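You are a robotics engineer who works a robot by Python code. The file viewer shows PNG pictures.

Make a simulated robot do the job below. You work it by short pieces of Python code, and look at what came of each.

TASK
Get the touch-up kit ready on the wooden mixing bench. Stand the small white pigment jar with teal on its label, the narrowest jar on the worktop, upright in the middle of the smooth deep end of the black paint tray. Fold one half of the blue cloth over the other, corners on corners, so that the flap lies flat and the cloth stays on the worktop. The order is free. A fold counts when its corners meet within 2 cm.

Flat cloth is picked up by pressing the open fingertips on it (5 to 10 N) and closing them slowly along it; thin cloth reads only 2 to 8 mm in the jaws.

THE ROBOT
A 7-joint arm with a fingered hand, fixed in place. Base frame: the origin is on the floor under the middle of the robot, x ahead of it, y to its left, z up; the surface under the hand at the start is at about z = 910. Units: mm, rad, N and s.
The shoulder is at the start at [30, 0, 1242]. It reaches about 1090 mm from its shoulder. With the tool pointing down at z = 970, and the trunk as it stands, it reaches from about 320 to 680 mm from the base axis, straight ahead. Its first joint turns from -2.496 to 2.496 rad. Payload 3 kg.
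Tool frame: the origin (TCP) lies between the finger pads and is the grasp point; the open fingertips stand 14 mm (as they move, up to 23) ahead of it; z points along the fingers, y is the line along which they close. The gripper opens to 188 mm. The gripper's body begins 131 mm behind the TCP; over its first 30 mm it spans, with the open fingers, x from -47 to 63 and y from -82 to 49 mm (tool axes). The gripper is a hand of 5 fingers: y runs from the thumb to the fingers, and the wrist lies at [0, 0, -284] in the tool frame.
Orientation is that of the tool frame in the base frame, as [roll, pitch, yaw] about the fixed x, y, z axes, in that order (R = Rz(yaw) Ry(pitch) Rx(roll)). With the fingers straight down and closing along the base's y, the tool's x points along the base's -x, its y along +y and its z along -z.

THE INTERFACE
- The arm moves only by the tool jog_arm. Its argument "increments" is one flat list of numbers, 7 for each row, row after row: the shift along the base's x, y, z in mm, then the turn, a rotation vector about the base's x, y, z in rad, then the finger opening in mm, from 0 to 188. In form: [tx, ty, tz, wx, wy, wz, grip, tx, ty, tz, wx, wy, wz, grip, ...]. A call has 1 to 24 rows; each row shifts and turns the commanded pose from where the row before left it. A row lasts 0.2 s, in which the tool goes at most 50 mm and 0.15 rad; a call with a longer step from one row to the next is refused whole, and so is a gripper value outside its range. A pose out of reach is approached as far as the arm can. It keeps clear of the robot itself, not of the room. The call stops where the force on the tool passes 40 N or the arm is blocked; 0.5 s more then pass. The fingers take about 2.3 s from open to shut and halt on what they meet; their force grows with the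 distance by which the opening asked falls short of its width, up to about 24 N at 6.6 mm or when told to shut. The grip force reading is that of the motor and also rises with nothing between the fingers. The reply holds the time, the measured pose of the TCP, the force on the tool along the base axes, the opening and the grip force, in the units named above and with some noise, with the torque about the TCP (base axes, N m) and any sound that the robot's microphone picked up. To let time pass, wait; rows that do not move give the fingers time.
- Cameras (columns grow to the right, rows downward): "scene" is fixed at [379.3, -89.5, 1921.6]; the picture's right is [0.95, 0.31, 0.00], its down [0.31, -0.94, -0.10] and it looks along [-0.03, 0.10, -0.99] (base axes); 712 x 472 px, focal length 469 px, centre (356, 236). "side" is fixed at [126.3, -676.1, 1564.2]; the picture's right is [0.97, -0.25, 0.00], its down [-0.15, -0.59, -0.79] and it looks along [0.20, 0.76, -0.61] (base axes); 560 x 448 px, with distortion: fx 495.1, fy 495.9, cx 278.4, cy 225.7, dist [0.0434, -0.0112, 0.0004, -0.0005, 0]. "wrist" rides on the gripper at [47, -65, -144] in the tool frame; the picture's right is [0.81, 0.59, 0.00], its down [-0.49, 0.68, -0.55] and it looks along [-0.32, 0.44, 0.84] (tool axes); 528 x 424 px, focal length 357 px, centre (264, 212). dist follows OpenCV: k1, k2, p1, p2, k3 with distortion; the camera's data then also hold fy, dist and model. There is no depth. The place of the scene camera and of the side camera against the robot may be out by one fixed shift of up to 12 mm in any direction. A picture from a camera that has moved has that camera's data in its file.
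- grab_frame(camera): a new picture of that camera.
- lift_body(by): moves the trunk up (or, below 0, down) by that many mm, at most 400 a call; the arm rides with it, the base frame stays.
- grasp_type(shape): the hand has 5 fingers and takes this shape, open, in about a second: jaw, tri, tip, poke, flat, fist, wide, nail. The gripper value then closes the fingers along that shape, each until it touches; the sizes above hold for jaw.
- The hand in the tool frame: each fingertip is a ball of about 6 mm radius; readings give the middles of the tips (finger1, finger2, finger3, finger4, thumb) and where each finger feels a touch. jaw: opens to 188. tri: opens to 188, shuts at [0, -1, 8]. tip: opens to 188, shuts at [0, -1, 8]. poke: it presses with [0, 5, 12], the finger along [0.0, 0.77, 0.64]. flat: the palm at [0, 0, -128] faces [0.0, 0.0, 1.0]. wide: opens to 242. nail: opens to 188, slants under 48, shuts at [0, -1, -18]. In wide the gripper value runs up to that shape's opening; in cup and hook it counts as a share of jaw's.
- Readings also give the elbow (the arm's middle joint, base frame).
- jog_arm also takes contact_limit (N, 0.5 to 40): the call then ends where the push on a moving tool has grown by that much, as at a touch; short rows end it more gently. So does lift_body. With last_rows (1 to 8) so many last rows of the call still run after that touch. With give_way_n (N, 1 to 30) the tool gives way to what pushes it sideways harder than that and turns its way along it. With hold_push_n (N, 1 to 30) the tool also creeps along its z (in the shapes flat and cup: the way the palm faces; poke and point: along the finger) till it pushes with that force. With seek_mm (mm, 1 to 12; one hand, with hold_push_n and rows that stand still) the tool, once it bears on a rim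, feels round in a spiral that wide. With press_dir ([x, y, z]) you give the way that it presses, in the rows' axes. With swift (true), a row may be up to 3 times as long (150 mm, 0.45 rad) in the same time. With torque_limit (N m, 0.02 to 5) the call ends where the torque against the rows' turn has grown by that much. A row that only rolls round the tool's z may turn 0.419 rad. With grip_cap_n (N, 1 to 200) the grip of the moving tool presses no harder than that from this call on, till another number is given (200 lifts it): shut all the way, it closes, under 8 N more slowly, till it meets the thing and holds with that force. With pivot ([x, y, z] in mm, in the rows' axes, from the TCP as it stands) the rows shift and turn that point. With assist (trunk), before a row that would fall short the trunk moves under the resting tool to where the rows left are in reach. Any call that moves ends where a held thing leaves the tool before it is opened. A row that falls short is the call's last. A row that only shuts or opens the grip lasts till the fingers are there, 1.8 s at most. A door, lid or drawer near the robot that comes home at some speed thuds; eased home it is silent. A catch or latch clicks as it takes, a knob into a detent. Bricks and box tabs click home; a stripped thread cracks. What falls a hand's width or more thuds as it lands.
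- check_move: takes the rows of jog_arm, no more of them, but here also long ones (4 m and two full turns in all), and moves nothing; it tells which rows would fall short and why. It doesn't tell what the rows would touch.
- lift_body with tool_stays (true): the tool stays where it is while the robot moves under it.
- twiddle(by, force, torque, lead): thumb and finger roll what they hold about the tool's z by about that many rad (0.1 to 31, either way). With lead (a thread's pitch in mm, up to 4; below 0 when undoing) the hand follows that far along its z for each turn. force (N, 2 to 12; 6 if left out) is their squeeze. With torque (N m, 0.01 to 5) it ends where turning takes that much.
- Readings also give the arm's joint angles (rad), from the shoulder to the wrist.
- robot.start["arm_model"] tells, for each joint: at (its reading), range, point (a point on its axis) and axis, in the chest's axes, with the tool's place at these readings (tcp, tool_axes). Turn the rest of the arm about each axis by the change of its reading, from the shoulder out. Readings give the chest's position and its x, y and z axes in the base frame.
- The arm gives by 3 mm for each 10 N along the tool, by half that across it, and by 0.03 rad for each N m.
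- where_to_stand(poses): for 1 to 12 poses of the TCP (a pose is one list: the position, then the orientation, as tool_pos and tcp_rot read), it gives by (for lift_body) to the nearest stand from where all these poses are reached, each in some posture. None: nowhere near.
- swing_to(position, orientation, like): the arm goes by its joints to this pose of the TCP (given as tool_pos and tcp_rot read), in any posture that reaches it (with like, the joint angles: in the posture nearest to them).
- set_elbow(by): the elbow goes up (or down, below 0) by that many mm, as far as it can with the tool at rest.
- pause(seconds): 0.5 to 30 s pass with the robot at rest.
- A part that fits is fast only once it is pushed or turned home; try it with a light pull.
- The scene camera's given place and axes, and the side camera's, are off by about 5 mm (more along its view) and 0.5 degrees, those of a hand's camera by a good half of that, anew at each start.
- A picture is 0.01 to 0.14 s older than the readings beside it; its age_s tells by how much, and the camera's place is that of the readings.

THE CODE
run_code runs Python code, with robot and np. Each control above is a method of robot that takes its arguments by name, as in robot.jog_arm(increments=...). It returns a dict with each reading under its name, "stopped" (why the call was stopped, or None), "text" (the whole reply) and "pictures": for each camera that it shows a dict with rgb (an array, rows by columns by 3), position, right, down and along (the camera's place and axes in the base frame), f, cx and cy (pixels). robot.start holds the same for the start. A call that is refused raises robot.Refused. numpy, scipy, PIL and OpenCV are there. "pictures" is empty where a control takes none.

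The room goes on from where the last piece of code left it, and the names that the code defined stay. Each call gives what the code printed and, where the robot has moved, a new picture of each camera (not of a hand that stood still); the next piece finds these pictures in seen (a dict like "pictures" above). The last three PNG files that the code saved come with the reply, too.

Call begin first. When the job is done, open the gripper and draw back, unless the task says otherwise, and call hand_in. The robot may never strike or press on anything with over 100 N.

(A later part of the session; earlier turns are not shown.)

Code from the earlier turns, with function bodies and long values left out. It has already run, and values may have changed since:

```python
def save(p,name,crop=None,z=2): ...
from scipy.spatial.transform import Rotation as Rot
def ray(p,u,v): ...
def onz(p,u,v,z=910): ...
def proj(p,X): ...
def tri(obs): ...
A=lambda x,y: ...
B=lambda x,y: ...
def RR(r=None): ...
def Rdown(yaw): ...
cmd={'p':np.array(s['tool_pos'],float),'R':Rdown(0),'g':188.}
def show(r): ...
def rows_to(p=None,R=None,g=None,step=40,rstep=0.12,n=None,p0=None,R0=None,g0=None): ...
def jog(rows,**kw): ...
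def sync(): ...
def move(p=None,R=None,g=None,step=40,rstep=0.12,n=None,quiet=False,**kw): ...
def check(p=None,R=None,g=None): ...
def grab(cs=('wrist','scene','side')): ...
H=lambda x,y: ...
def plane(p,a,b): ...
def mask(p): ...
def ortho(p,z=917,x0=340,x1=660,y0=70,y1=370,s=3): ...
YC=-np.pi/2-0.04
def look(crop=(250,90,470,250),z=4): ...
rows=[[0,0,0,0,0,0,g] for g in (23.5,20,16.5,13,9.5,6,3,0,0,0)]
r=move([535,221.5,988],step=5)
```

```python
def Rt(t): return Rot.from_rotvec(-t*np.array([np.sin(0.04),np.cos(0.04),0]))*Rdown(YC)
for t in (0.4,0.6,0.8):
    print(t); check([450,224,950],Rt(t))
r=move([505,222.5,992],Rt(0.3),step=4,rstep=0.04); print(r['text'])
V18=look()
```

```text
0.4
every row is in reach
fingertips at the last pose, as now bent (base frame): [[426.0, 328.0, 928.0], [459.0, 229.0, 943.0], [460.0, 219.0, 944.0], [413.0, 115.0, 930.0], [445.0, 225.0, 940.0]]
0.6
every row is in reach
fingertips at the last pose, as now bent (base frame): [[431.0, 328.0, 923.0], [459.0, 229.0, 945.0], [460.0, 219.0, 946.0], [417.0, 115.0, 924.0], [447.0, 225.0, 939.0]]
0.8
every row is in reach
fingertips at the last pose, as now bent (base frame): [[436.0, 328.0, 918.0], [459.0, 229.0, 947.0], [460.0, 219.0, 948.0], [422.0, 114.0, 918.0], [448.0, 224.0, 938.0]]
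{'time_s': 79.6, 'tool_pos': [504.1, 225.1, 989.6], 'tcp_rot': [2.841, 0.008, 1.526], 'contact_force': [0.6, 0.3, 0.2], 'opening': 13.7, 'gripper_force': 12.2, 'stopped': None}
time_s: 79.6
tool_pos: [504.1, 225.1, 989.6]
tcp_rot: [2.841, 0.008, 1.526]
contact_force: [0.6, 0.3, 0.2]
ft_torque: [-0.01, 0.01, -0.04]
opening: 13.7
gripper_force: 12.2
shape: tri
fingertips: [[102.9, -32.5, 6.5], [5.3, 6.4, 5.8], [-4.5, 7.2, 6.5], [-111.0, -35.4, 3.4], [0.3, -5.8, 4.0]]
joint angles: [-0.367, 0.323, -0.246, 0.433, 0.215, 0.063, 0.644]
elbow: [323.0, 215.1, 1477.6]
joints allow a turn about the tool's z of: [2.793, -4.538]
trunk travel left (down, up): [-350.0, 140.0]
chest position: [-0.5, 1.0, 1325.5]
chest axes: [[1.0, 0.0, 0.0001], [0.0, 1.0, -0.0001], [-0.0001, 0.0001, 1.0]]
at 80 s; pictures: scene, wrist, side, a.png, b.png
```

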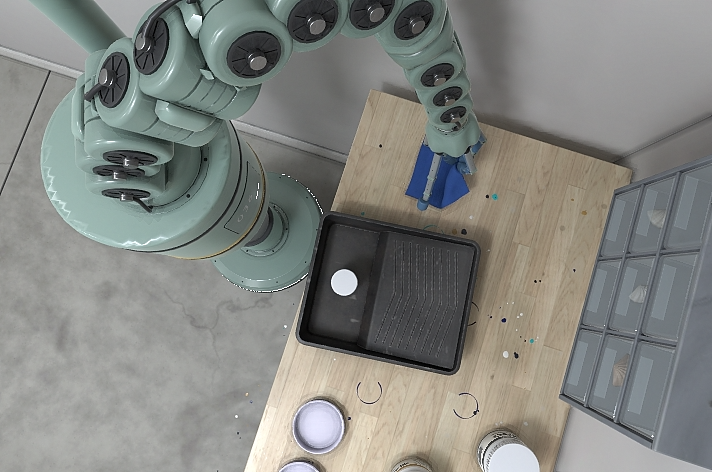

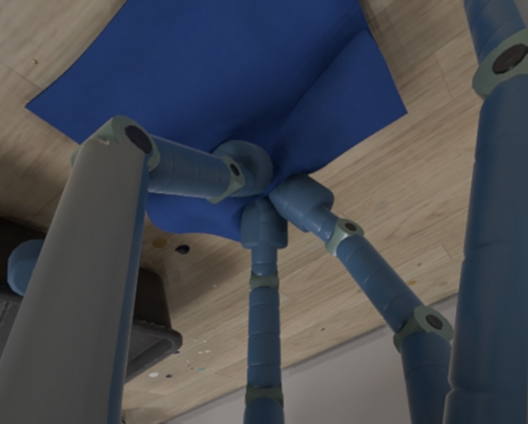

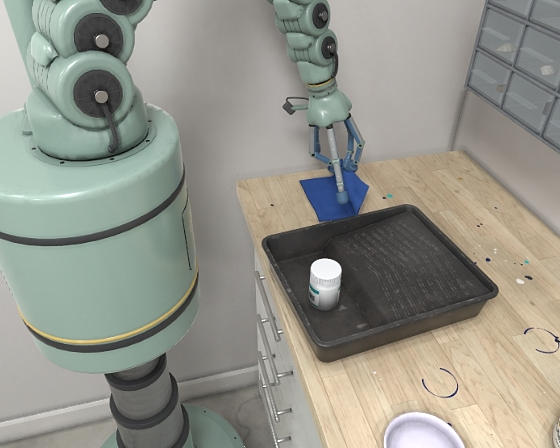

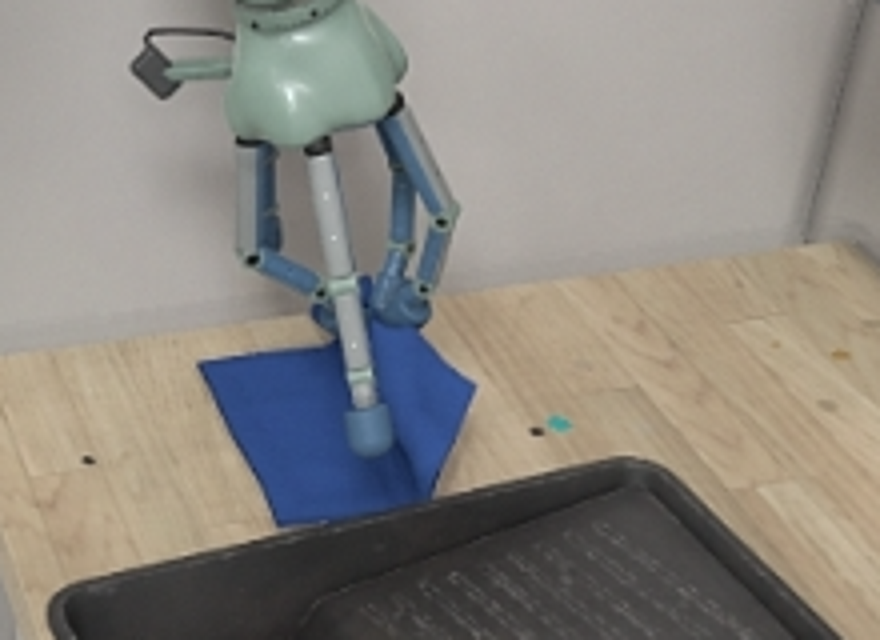

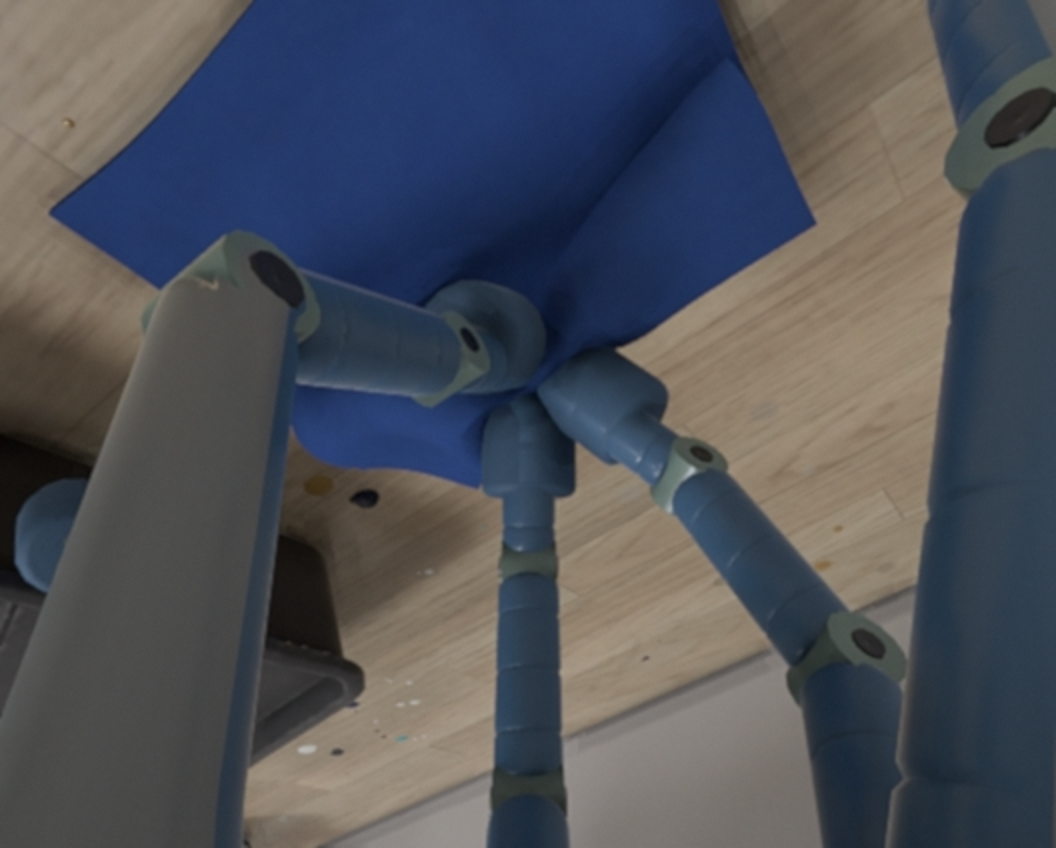

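```python
S=lambda x,y:(250+x/4-.375,90+y/4-.375)
print('right corner',tri([(V18['wrist'],*H(485,490)),(V18['side'],*S(476,385))]))
print('left corner',tri([(V18['wrist'],*H(816,224)),(V18['side'],*S(366,280))]))
print('near right',onz(V18['wrist'],*H(50,212),917))
r=move([485,221,990],Rt(0.65),step=3,rstep=0.04); print(r['text'])
V19=look()
save(V19['scene'],'c.png',(370,100,530,240),6)
```

```text
right corner (array([553. , 169.8, 961.4]), [5.3, 5.3])
left corner (array([533.4, 292.9, 961.9]), [5.6, 5.6])
near right [424.8 135.6 917. ]
{'time_s': 82.7, 'tool_pos': [484.5, 221.7, 987.5], 'tcp_rot': [2.492, 0.001, 1.527], 'contact_force': [-0.2, 0.4, 0.1], 'opening': 12.8, 'gripper_force': 12.2, 'stopped': None}
time_s: 82.7
tool_pos: [484.5, 221.7, 987.5]
tcp_rot: [2.492, 0.001, 1.527]
contact_force: [-0.2, 0.4, 0.1]
ft_torque: [0.01, 0.01, -0.01]
opening: 12.8
gripper_force: 12.2
shape: tri
fingertips: [[102.9, -32.5, 6.5], [4.8, 6.9, 7.1], [-6.0, 8.4, 5.6], [-111.0, -35.4, 3.4], [0.3, -5.8, 4.0]]
joint angles: [-0.574, 0.33, -0.476, 0.539, 0.593, -0.108, 0.922]
elbow: [204.6, 279.5, 1417.8]
joints allow a turn about the tool's z of: [3.665, -4.363]
trunk travel left (down, up): [-350.0, 140.0]
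chest position: [-0.1, 0.7, 1325.5]
chest axes: [[1.0, 0.0, -0.0003], [0.0, 1.0, 0.0002], [0.0003, -0.0002, 1.0]]
at 84 s; pictures: scene, wrist, side, a.png, b.png, c.png
```

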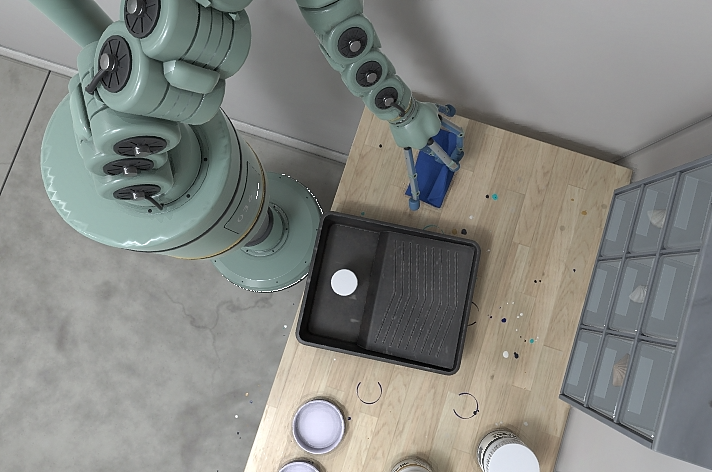

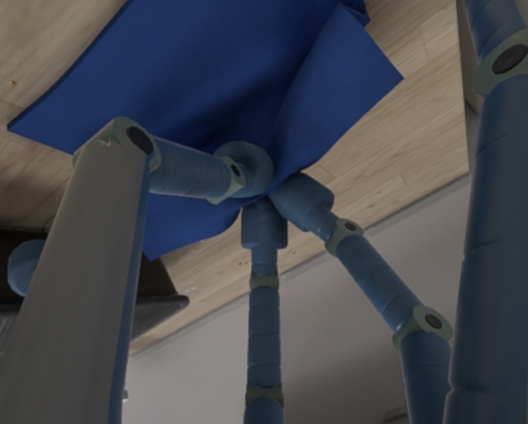

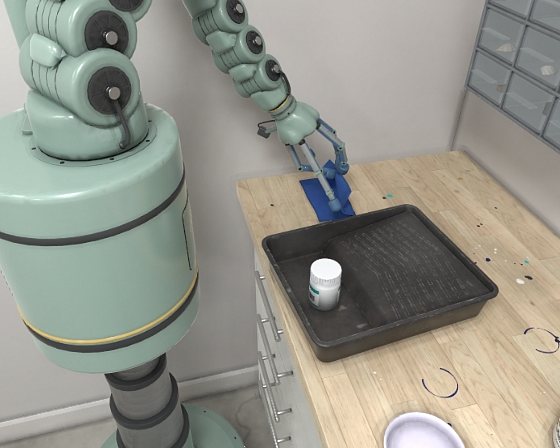

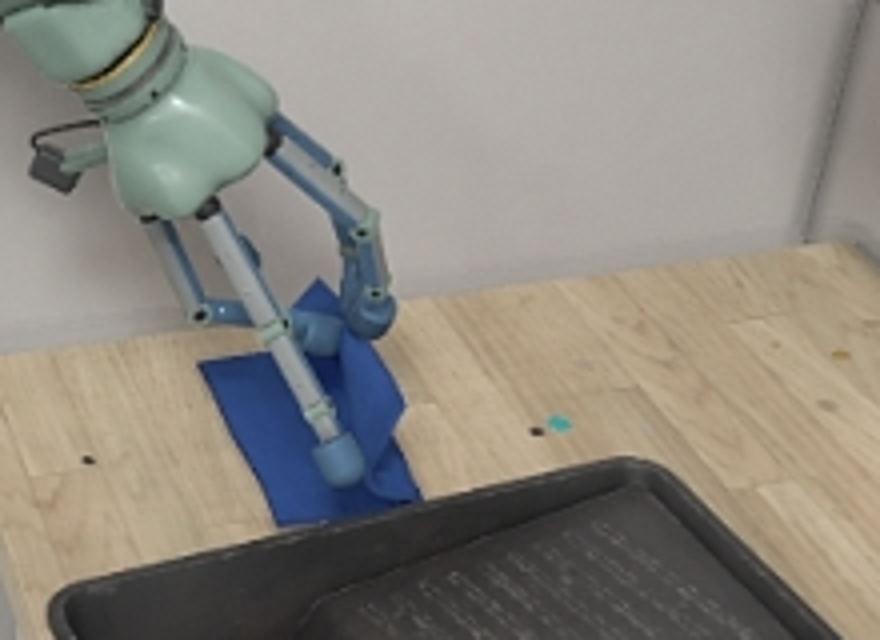

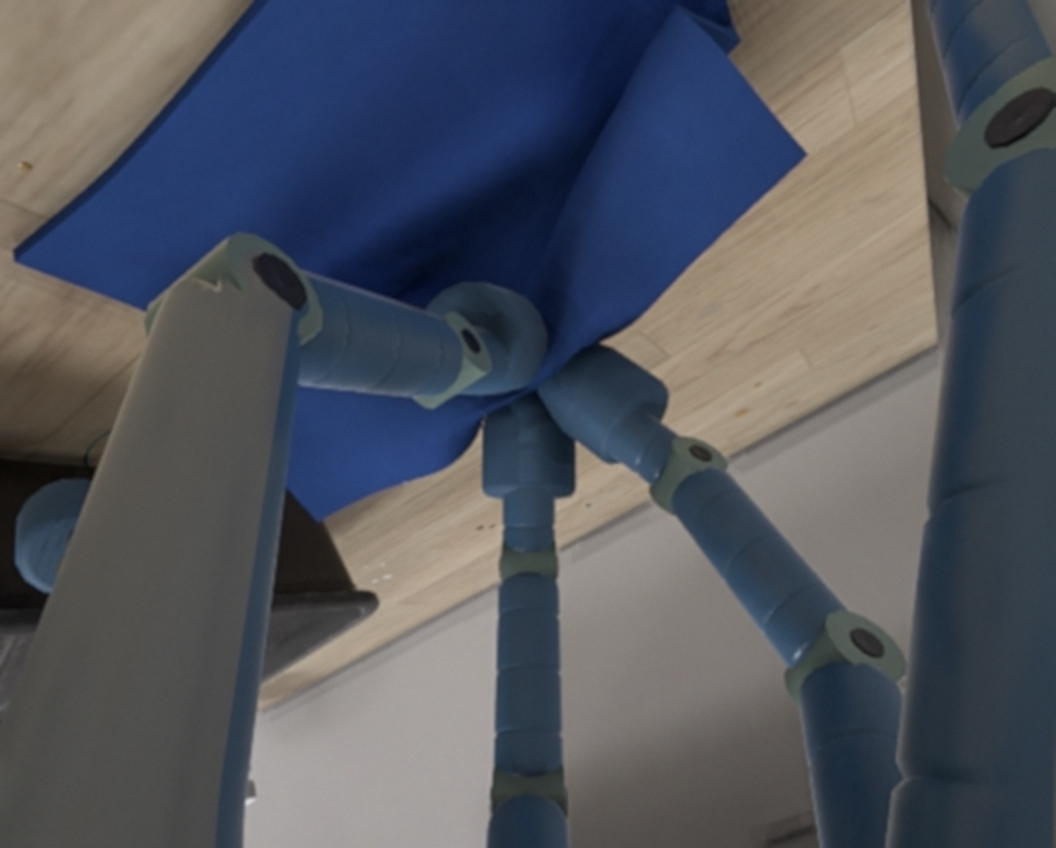

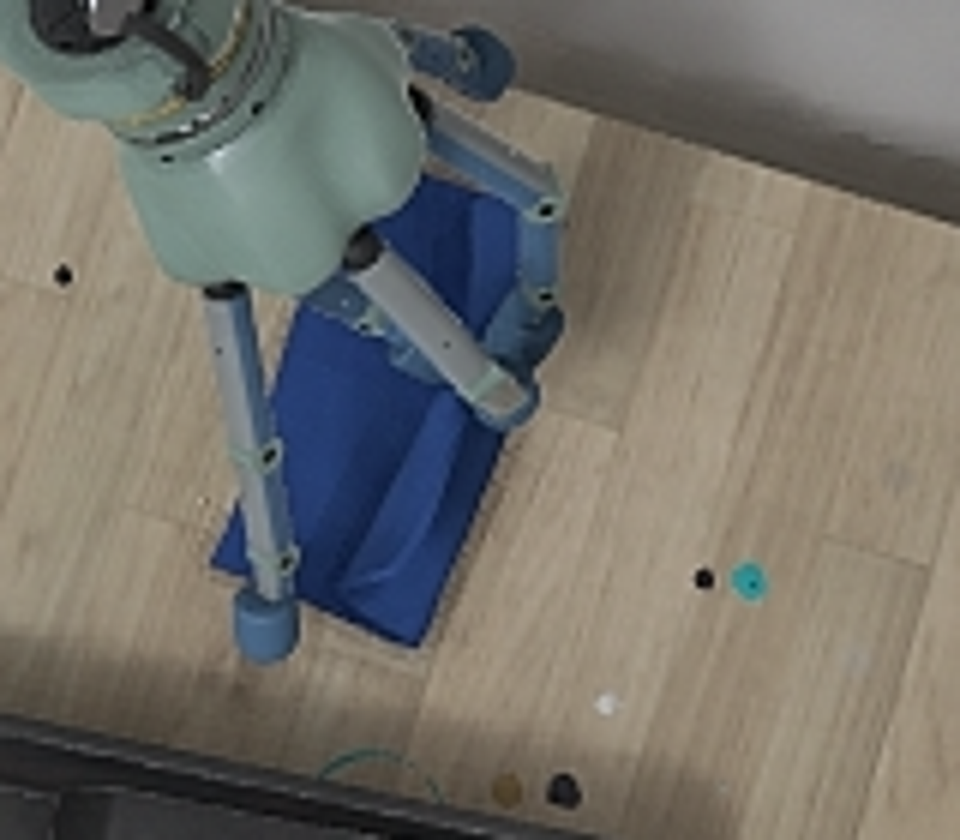

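```python
r=move([470,221,979],Rt(0.6),step=3,rstep=0.04); print(r['elbow'],r['joint angles'])
if r['elbow'][1]<295:
    r=move([457,221,965],Rt(0.57),step=3,rstep=0.04); print(r['elbow'],r['joint angles'])
V20=look()
save(V20['scene'],'c.png',(370,100,530,240),6)
```

```text
{'time_s': 85.4, 'tool_pos': [469.6, 220.5, 976.0], 'tcp_rot': [2.545, -0.001, 1.525], 'contact_force': [0.1, 0.3, -0.4], 'opening': 11.6, 'gripper_force': 11.9, 'stopped': None}
[214.5, 280.5, 1421.5] [-0.597, 0.333, -0.426, 0.545, 0.534, -0.115, 0.911]
{'time_s': 87.3, 'tool_pos': [455.3, 222.1, 962.3], 'tcp_rot': [2.572, 0.0, 1.525], 'contact_force': [0.6, -0.1, 0.1], 'opening': 11.0, 'gripper_force': 11.4, 'stopped': None}
[213.1, 282.3, 1412.5] [-0.618, 0.342, -0.408, 0.546, 0.525, -0.119, 0.915]
at 88 s; pictures: scene, wrist, side, a.png, b.png, c.png
```

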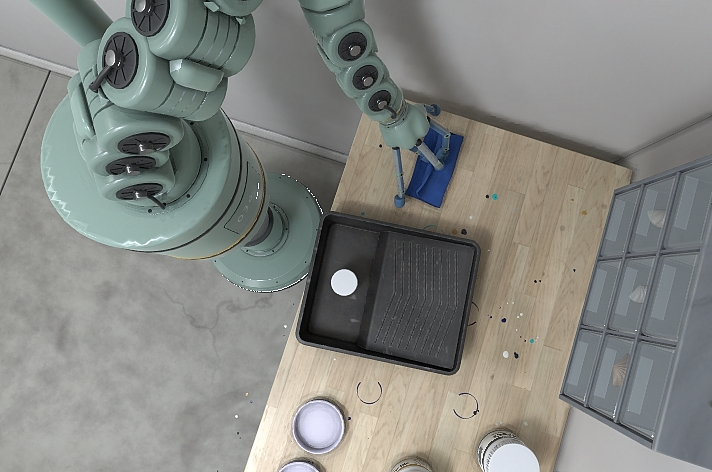

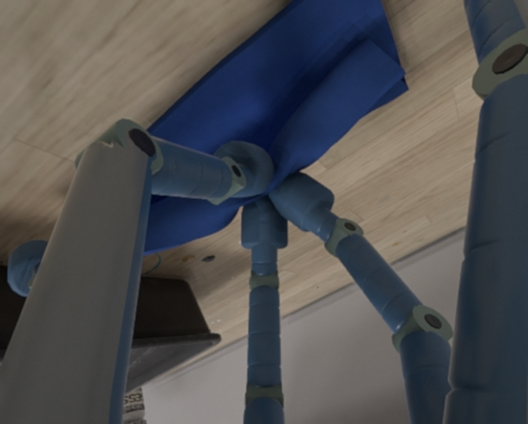

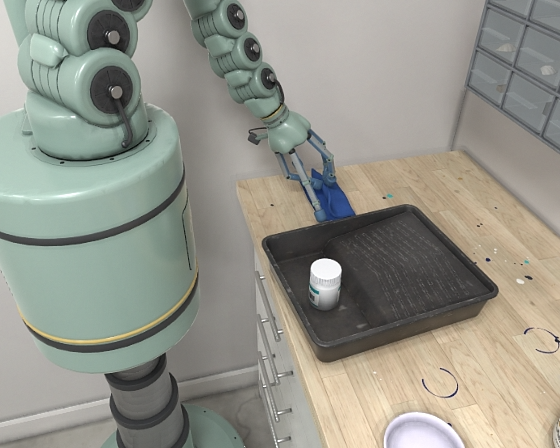

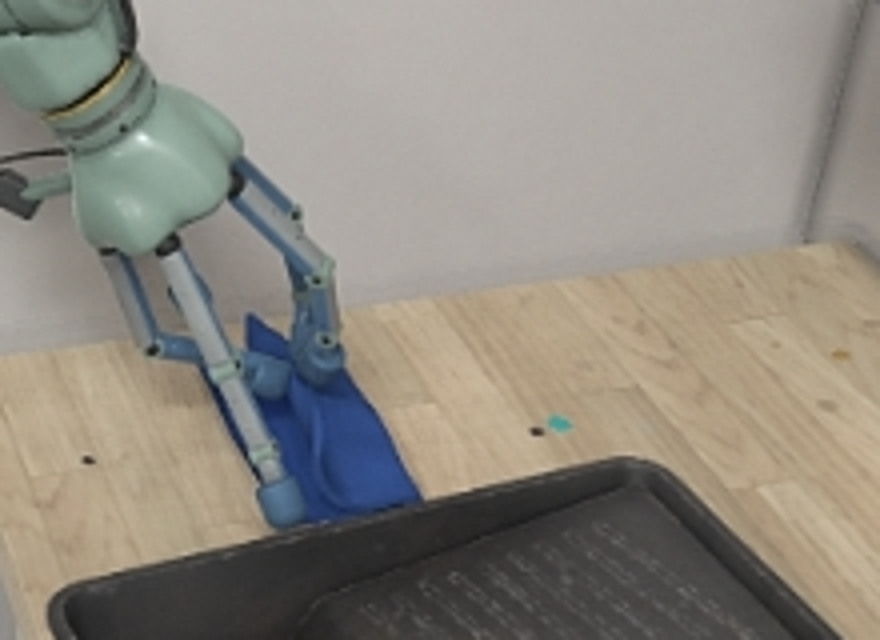

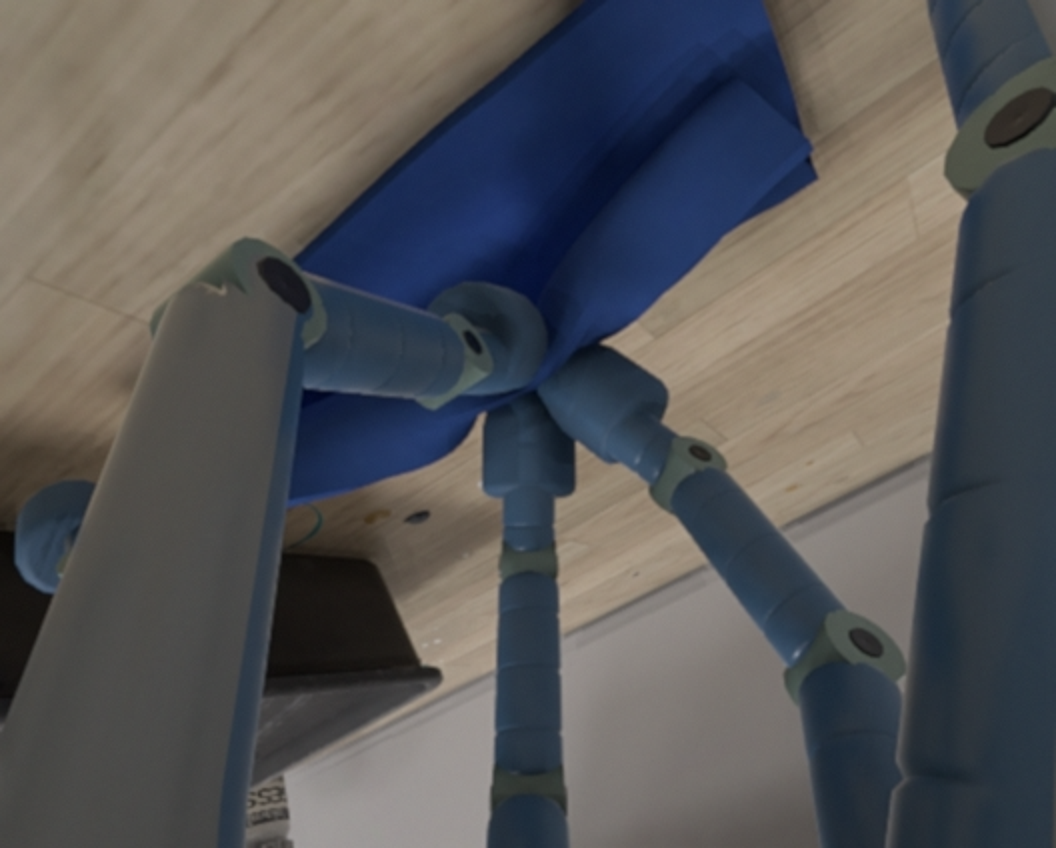

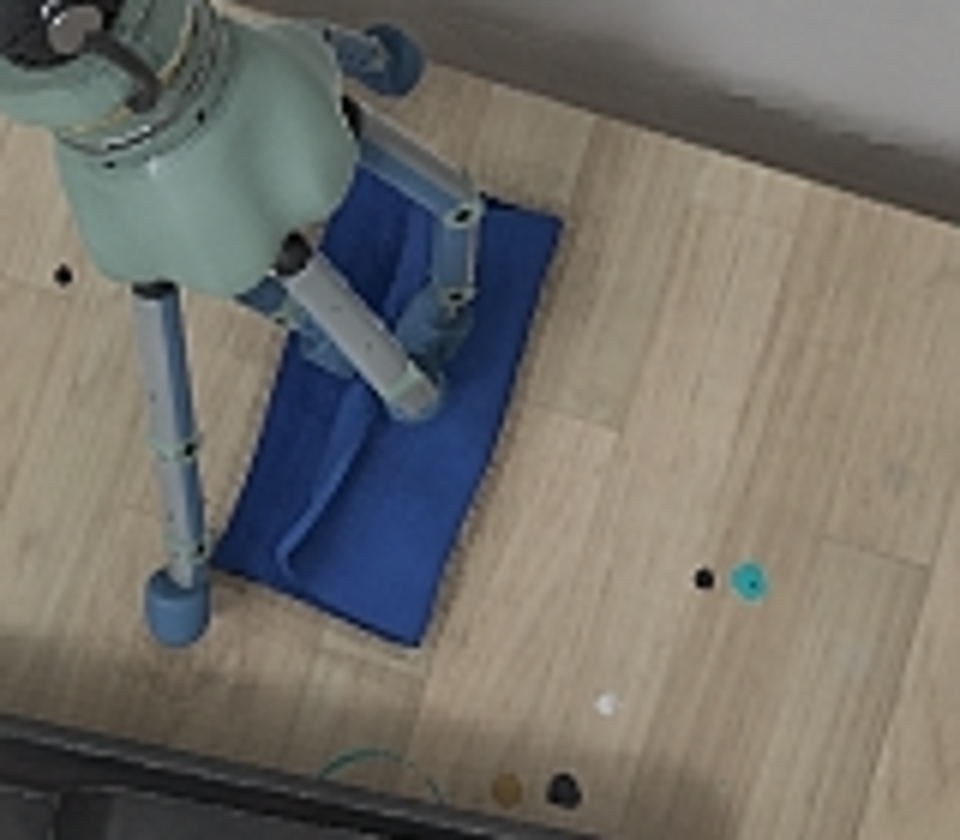

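```python
r=move([446,220.5,952],Rt(0.55),step=2.5,rstep=0.04,contact_limit=4); print(r['elbow'],r['fingertips'])
V21=look()
save(V21['scene'],'c.png',(370,100,530,240),6)
```

```text
{'time_s': 89.5, 'tool_pos': [446.5, 220.7, 948.0], 'tcp_rot': [2.591, -0.004, 1.525], 'contact_force': [-0.3, 0.6, -0.4], 'opening': 11.0, 'gripper_force': 12.5, 'stopped': None}
[213.6, 281.6, 1405.7] [[102.9, -32.5, 6.5], [4.8, 6.9, 7.1], [-5.4, 8.1, 6.3], [-111.0, -35.4, 3.4], [-0.1, -6.7, 4.4]]
at 90 s; pictures: scene, wrist, side, a.png, b.png, c.png
```

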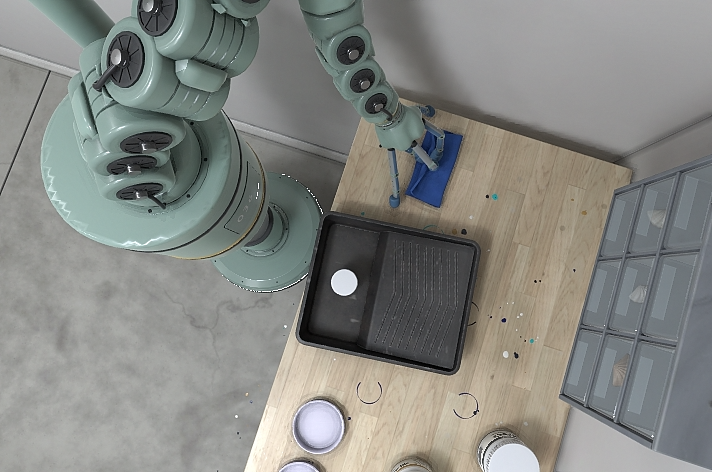

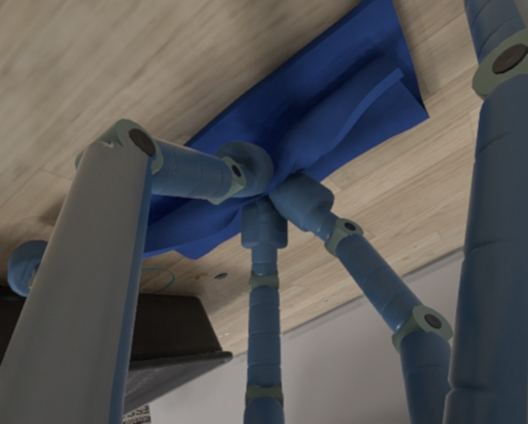

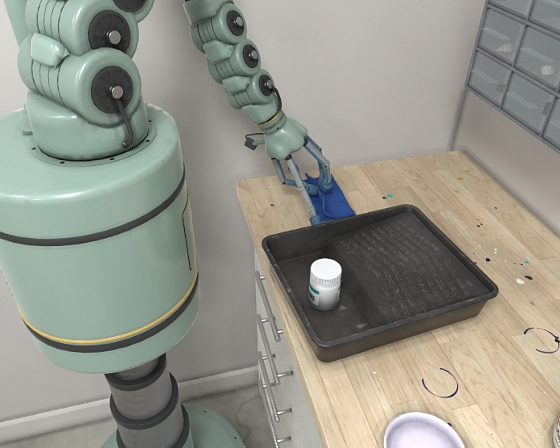

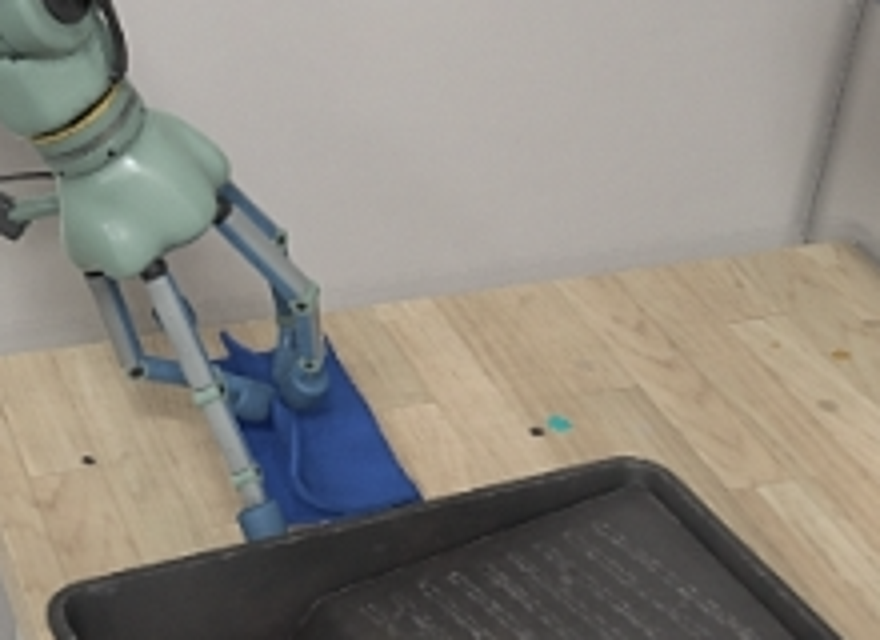

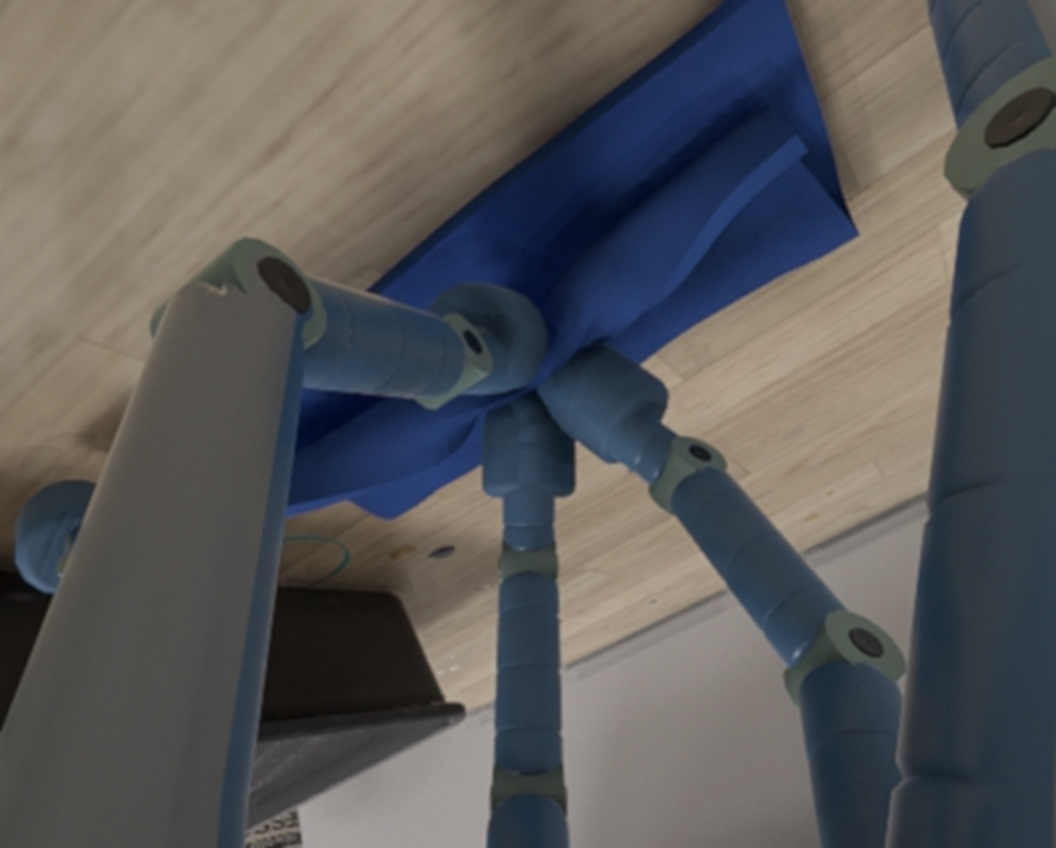

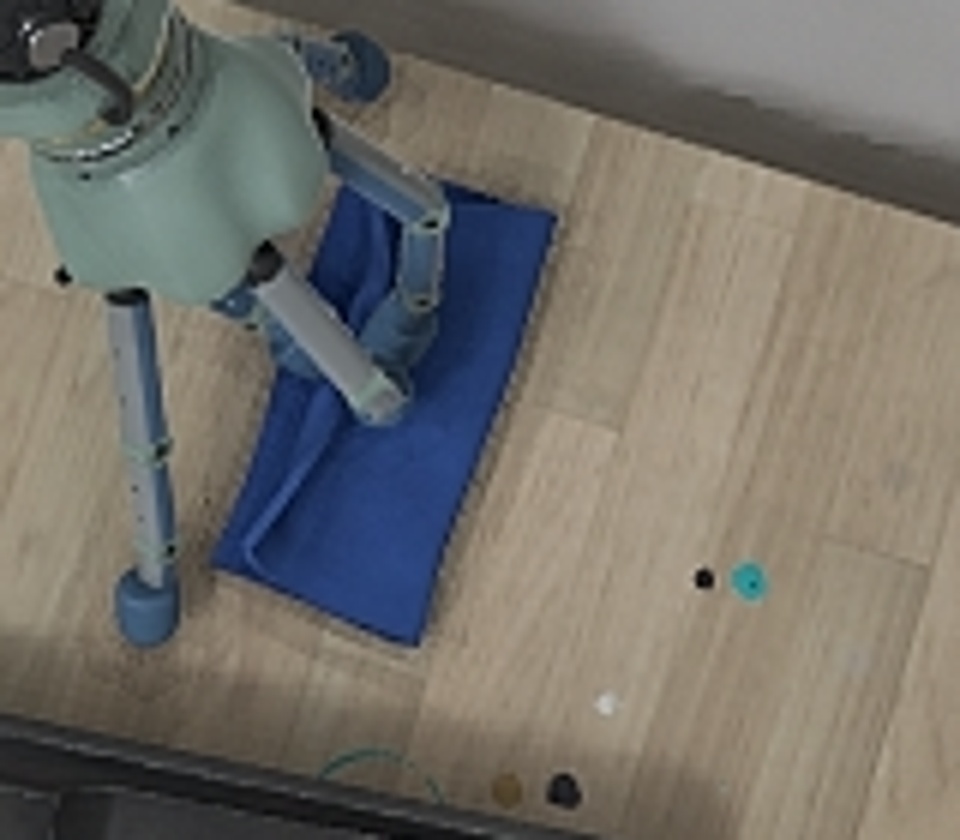

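```python
r=jog([[0,0,0,0,0,0,g] for g in (14,18,22,26,26,26)]); cmd['g']=26; print(r['text'])
V22=look()
save(V22['scene'],'c.png',(370,100,530,240),6)
```

```text
time_s: 91.2
tool_pos: [446.5, 220.6, 948.1]
tcp_rot: [2.591, -0.002, 1.525]
contact_force: [0.4, 0.0, 0.4]
mean force: [-0.11, -0.11, -0.1]
ft_torque: [0.02, -0.03, -0.02]
opening: 25.6
gripper_force: 0.1
shape: tri
fingertips: [[138.1, -45.3, -18.2], [11.0, 14.3, 7.5], [-11.0, 16.3, 8.9], [-136.7, -44.2, -17.2], [0.1, -19.4, 8.2]]
joint angles: [-0.623, 0.354, -0.4, 0.546, 0.524, -0.127, 0.916]
elbow: [213.6, 281.6, 1405.7]
joints allow a turn about the tool's z of: [3.665, -4.712]
trunk travel left (down, up): [-350.0, 140.0]
chest position: [-0.4, 0.9, 1325.5]
chest axes: [[1.0, 0.0, 0.0], [0.0, 1.0, 0.0], [0.0, 0.0, 1.0]]
at 91 s; pictures: scene, wrist, side, a.png, b.png, c.png
```

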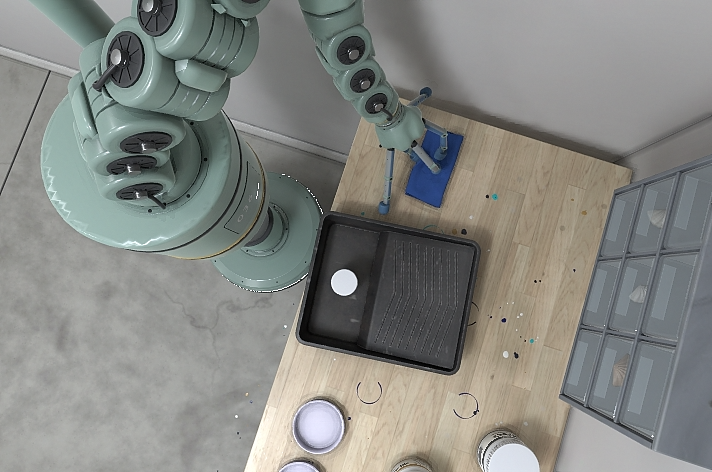

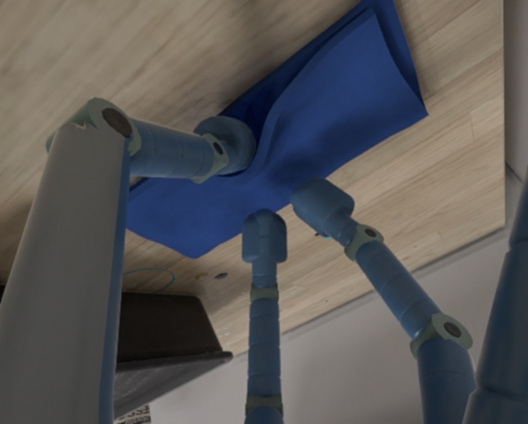

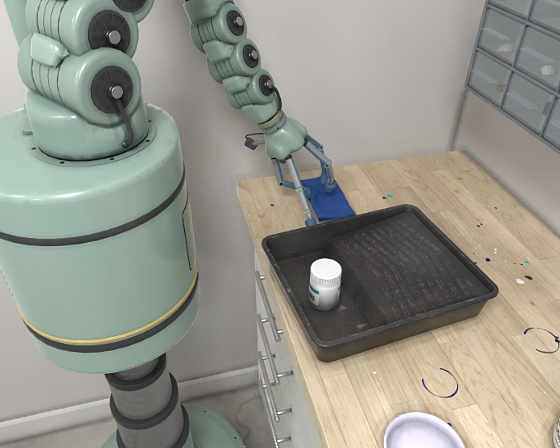

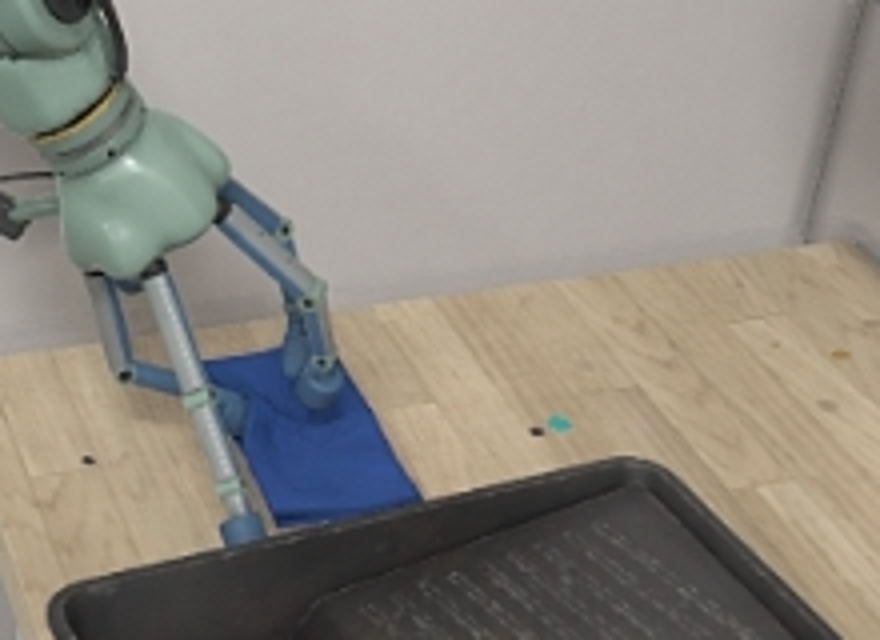

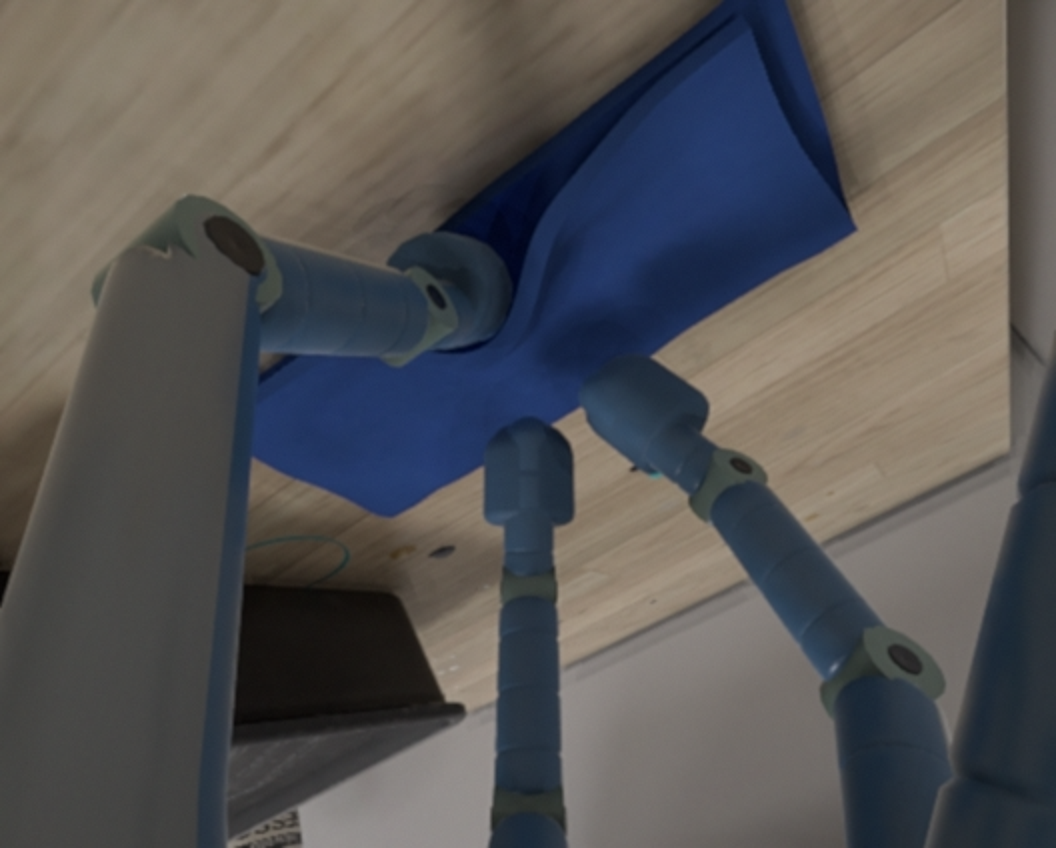

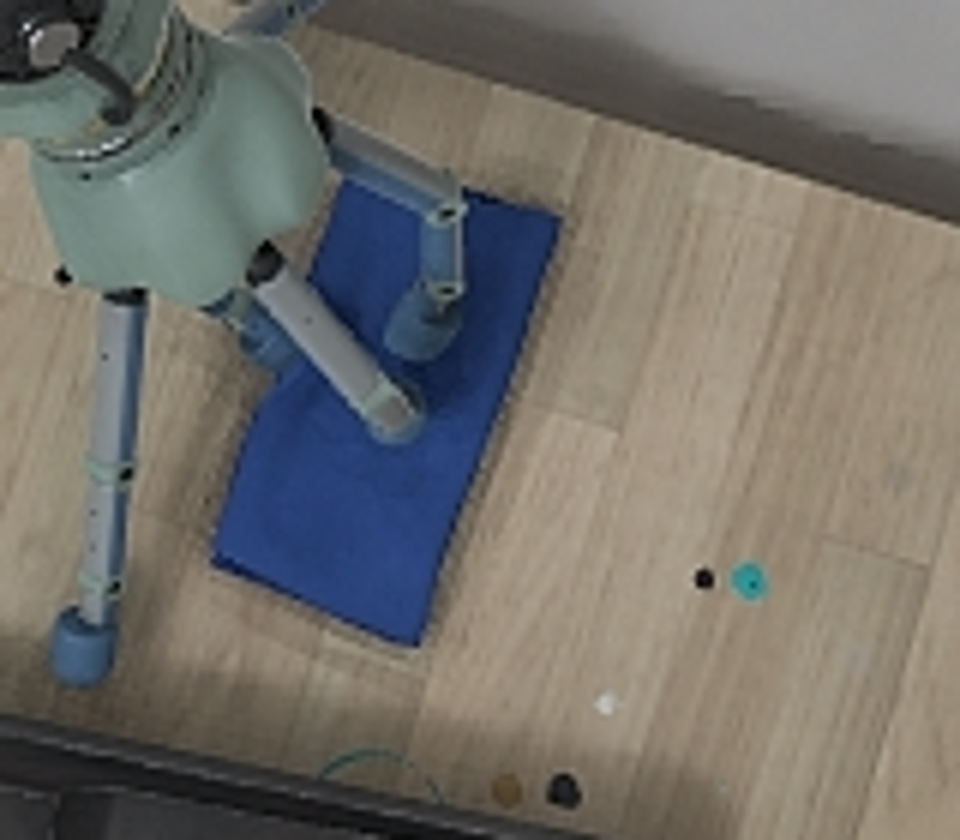

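```python
r=move([424,220.5,953],Rt(0.48),step=2.5,rstep=0.04); print(r['elbow'])
V23=grab()
r=move([418,221,990],Rt(0.35),step=8,rstep=0.04); print(r['elbow'])
r=move([430,215,1060],Rt(0.0),step=15,rstep=0.06); print(r['elbow'])
V24=look()
save(ortho(V24['wrist'],920),'c.png',z=1)
```

```text
{'time_s': 93.4, 'tool_pos': [422.8, 220.4, 949.8], 'tcp_rot': [2.657, 0.005, 1.527], 'contact_force': [-0.2, 0.2, -0.2], 'opening': 25.6, 'gripper_force': 0.0, 'stopped': None}
[222.7, 281.1, 1420.1]
{'time_s': 94.9, 'tool_pos': [417.5, 220.5, 987.3], 'tcp_rot': [2.791, 0.0, 1.529], 'contact_force': [-0.6, 0.0, -0.2], 'opening': 25.6, 'gripper_force': 0.0, 'stopped': None}
[258.9, 247.9, 1482.6]
{'time_s': 96.5, 'tool_pos': [429.8, 215.6, 1056.8], 'tcp_rot': [3.139, 0.006, 1.532], 'contact_force': [-0.1, -0.4, -0.3], 'opening': 25.9, 'gripper_force': 0.2, 'stopped': None}
[333.1, 166.5, 1547.5]
at 97 s; pictures: scene, wrist, side, a.png, b.png, c.png
```

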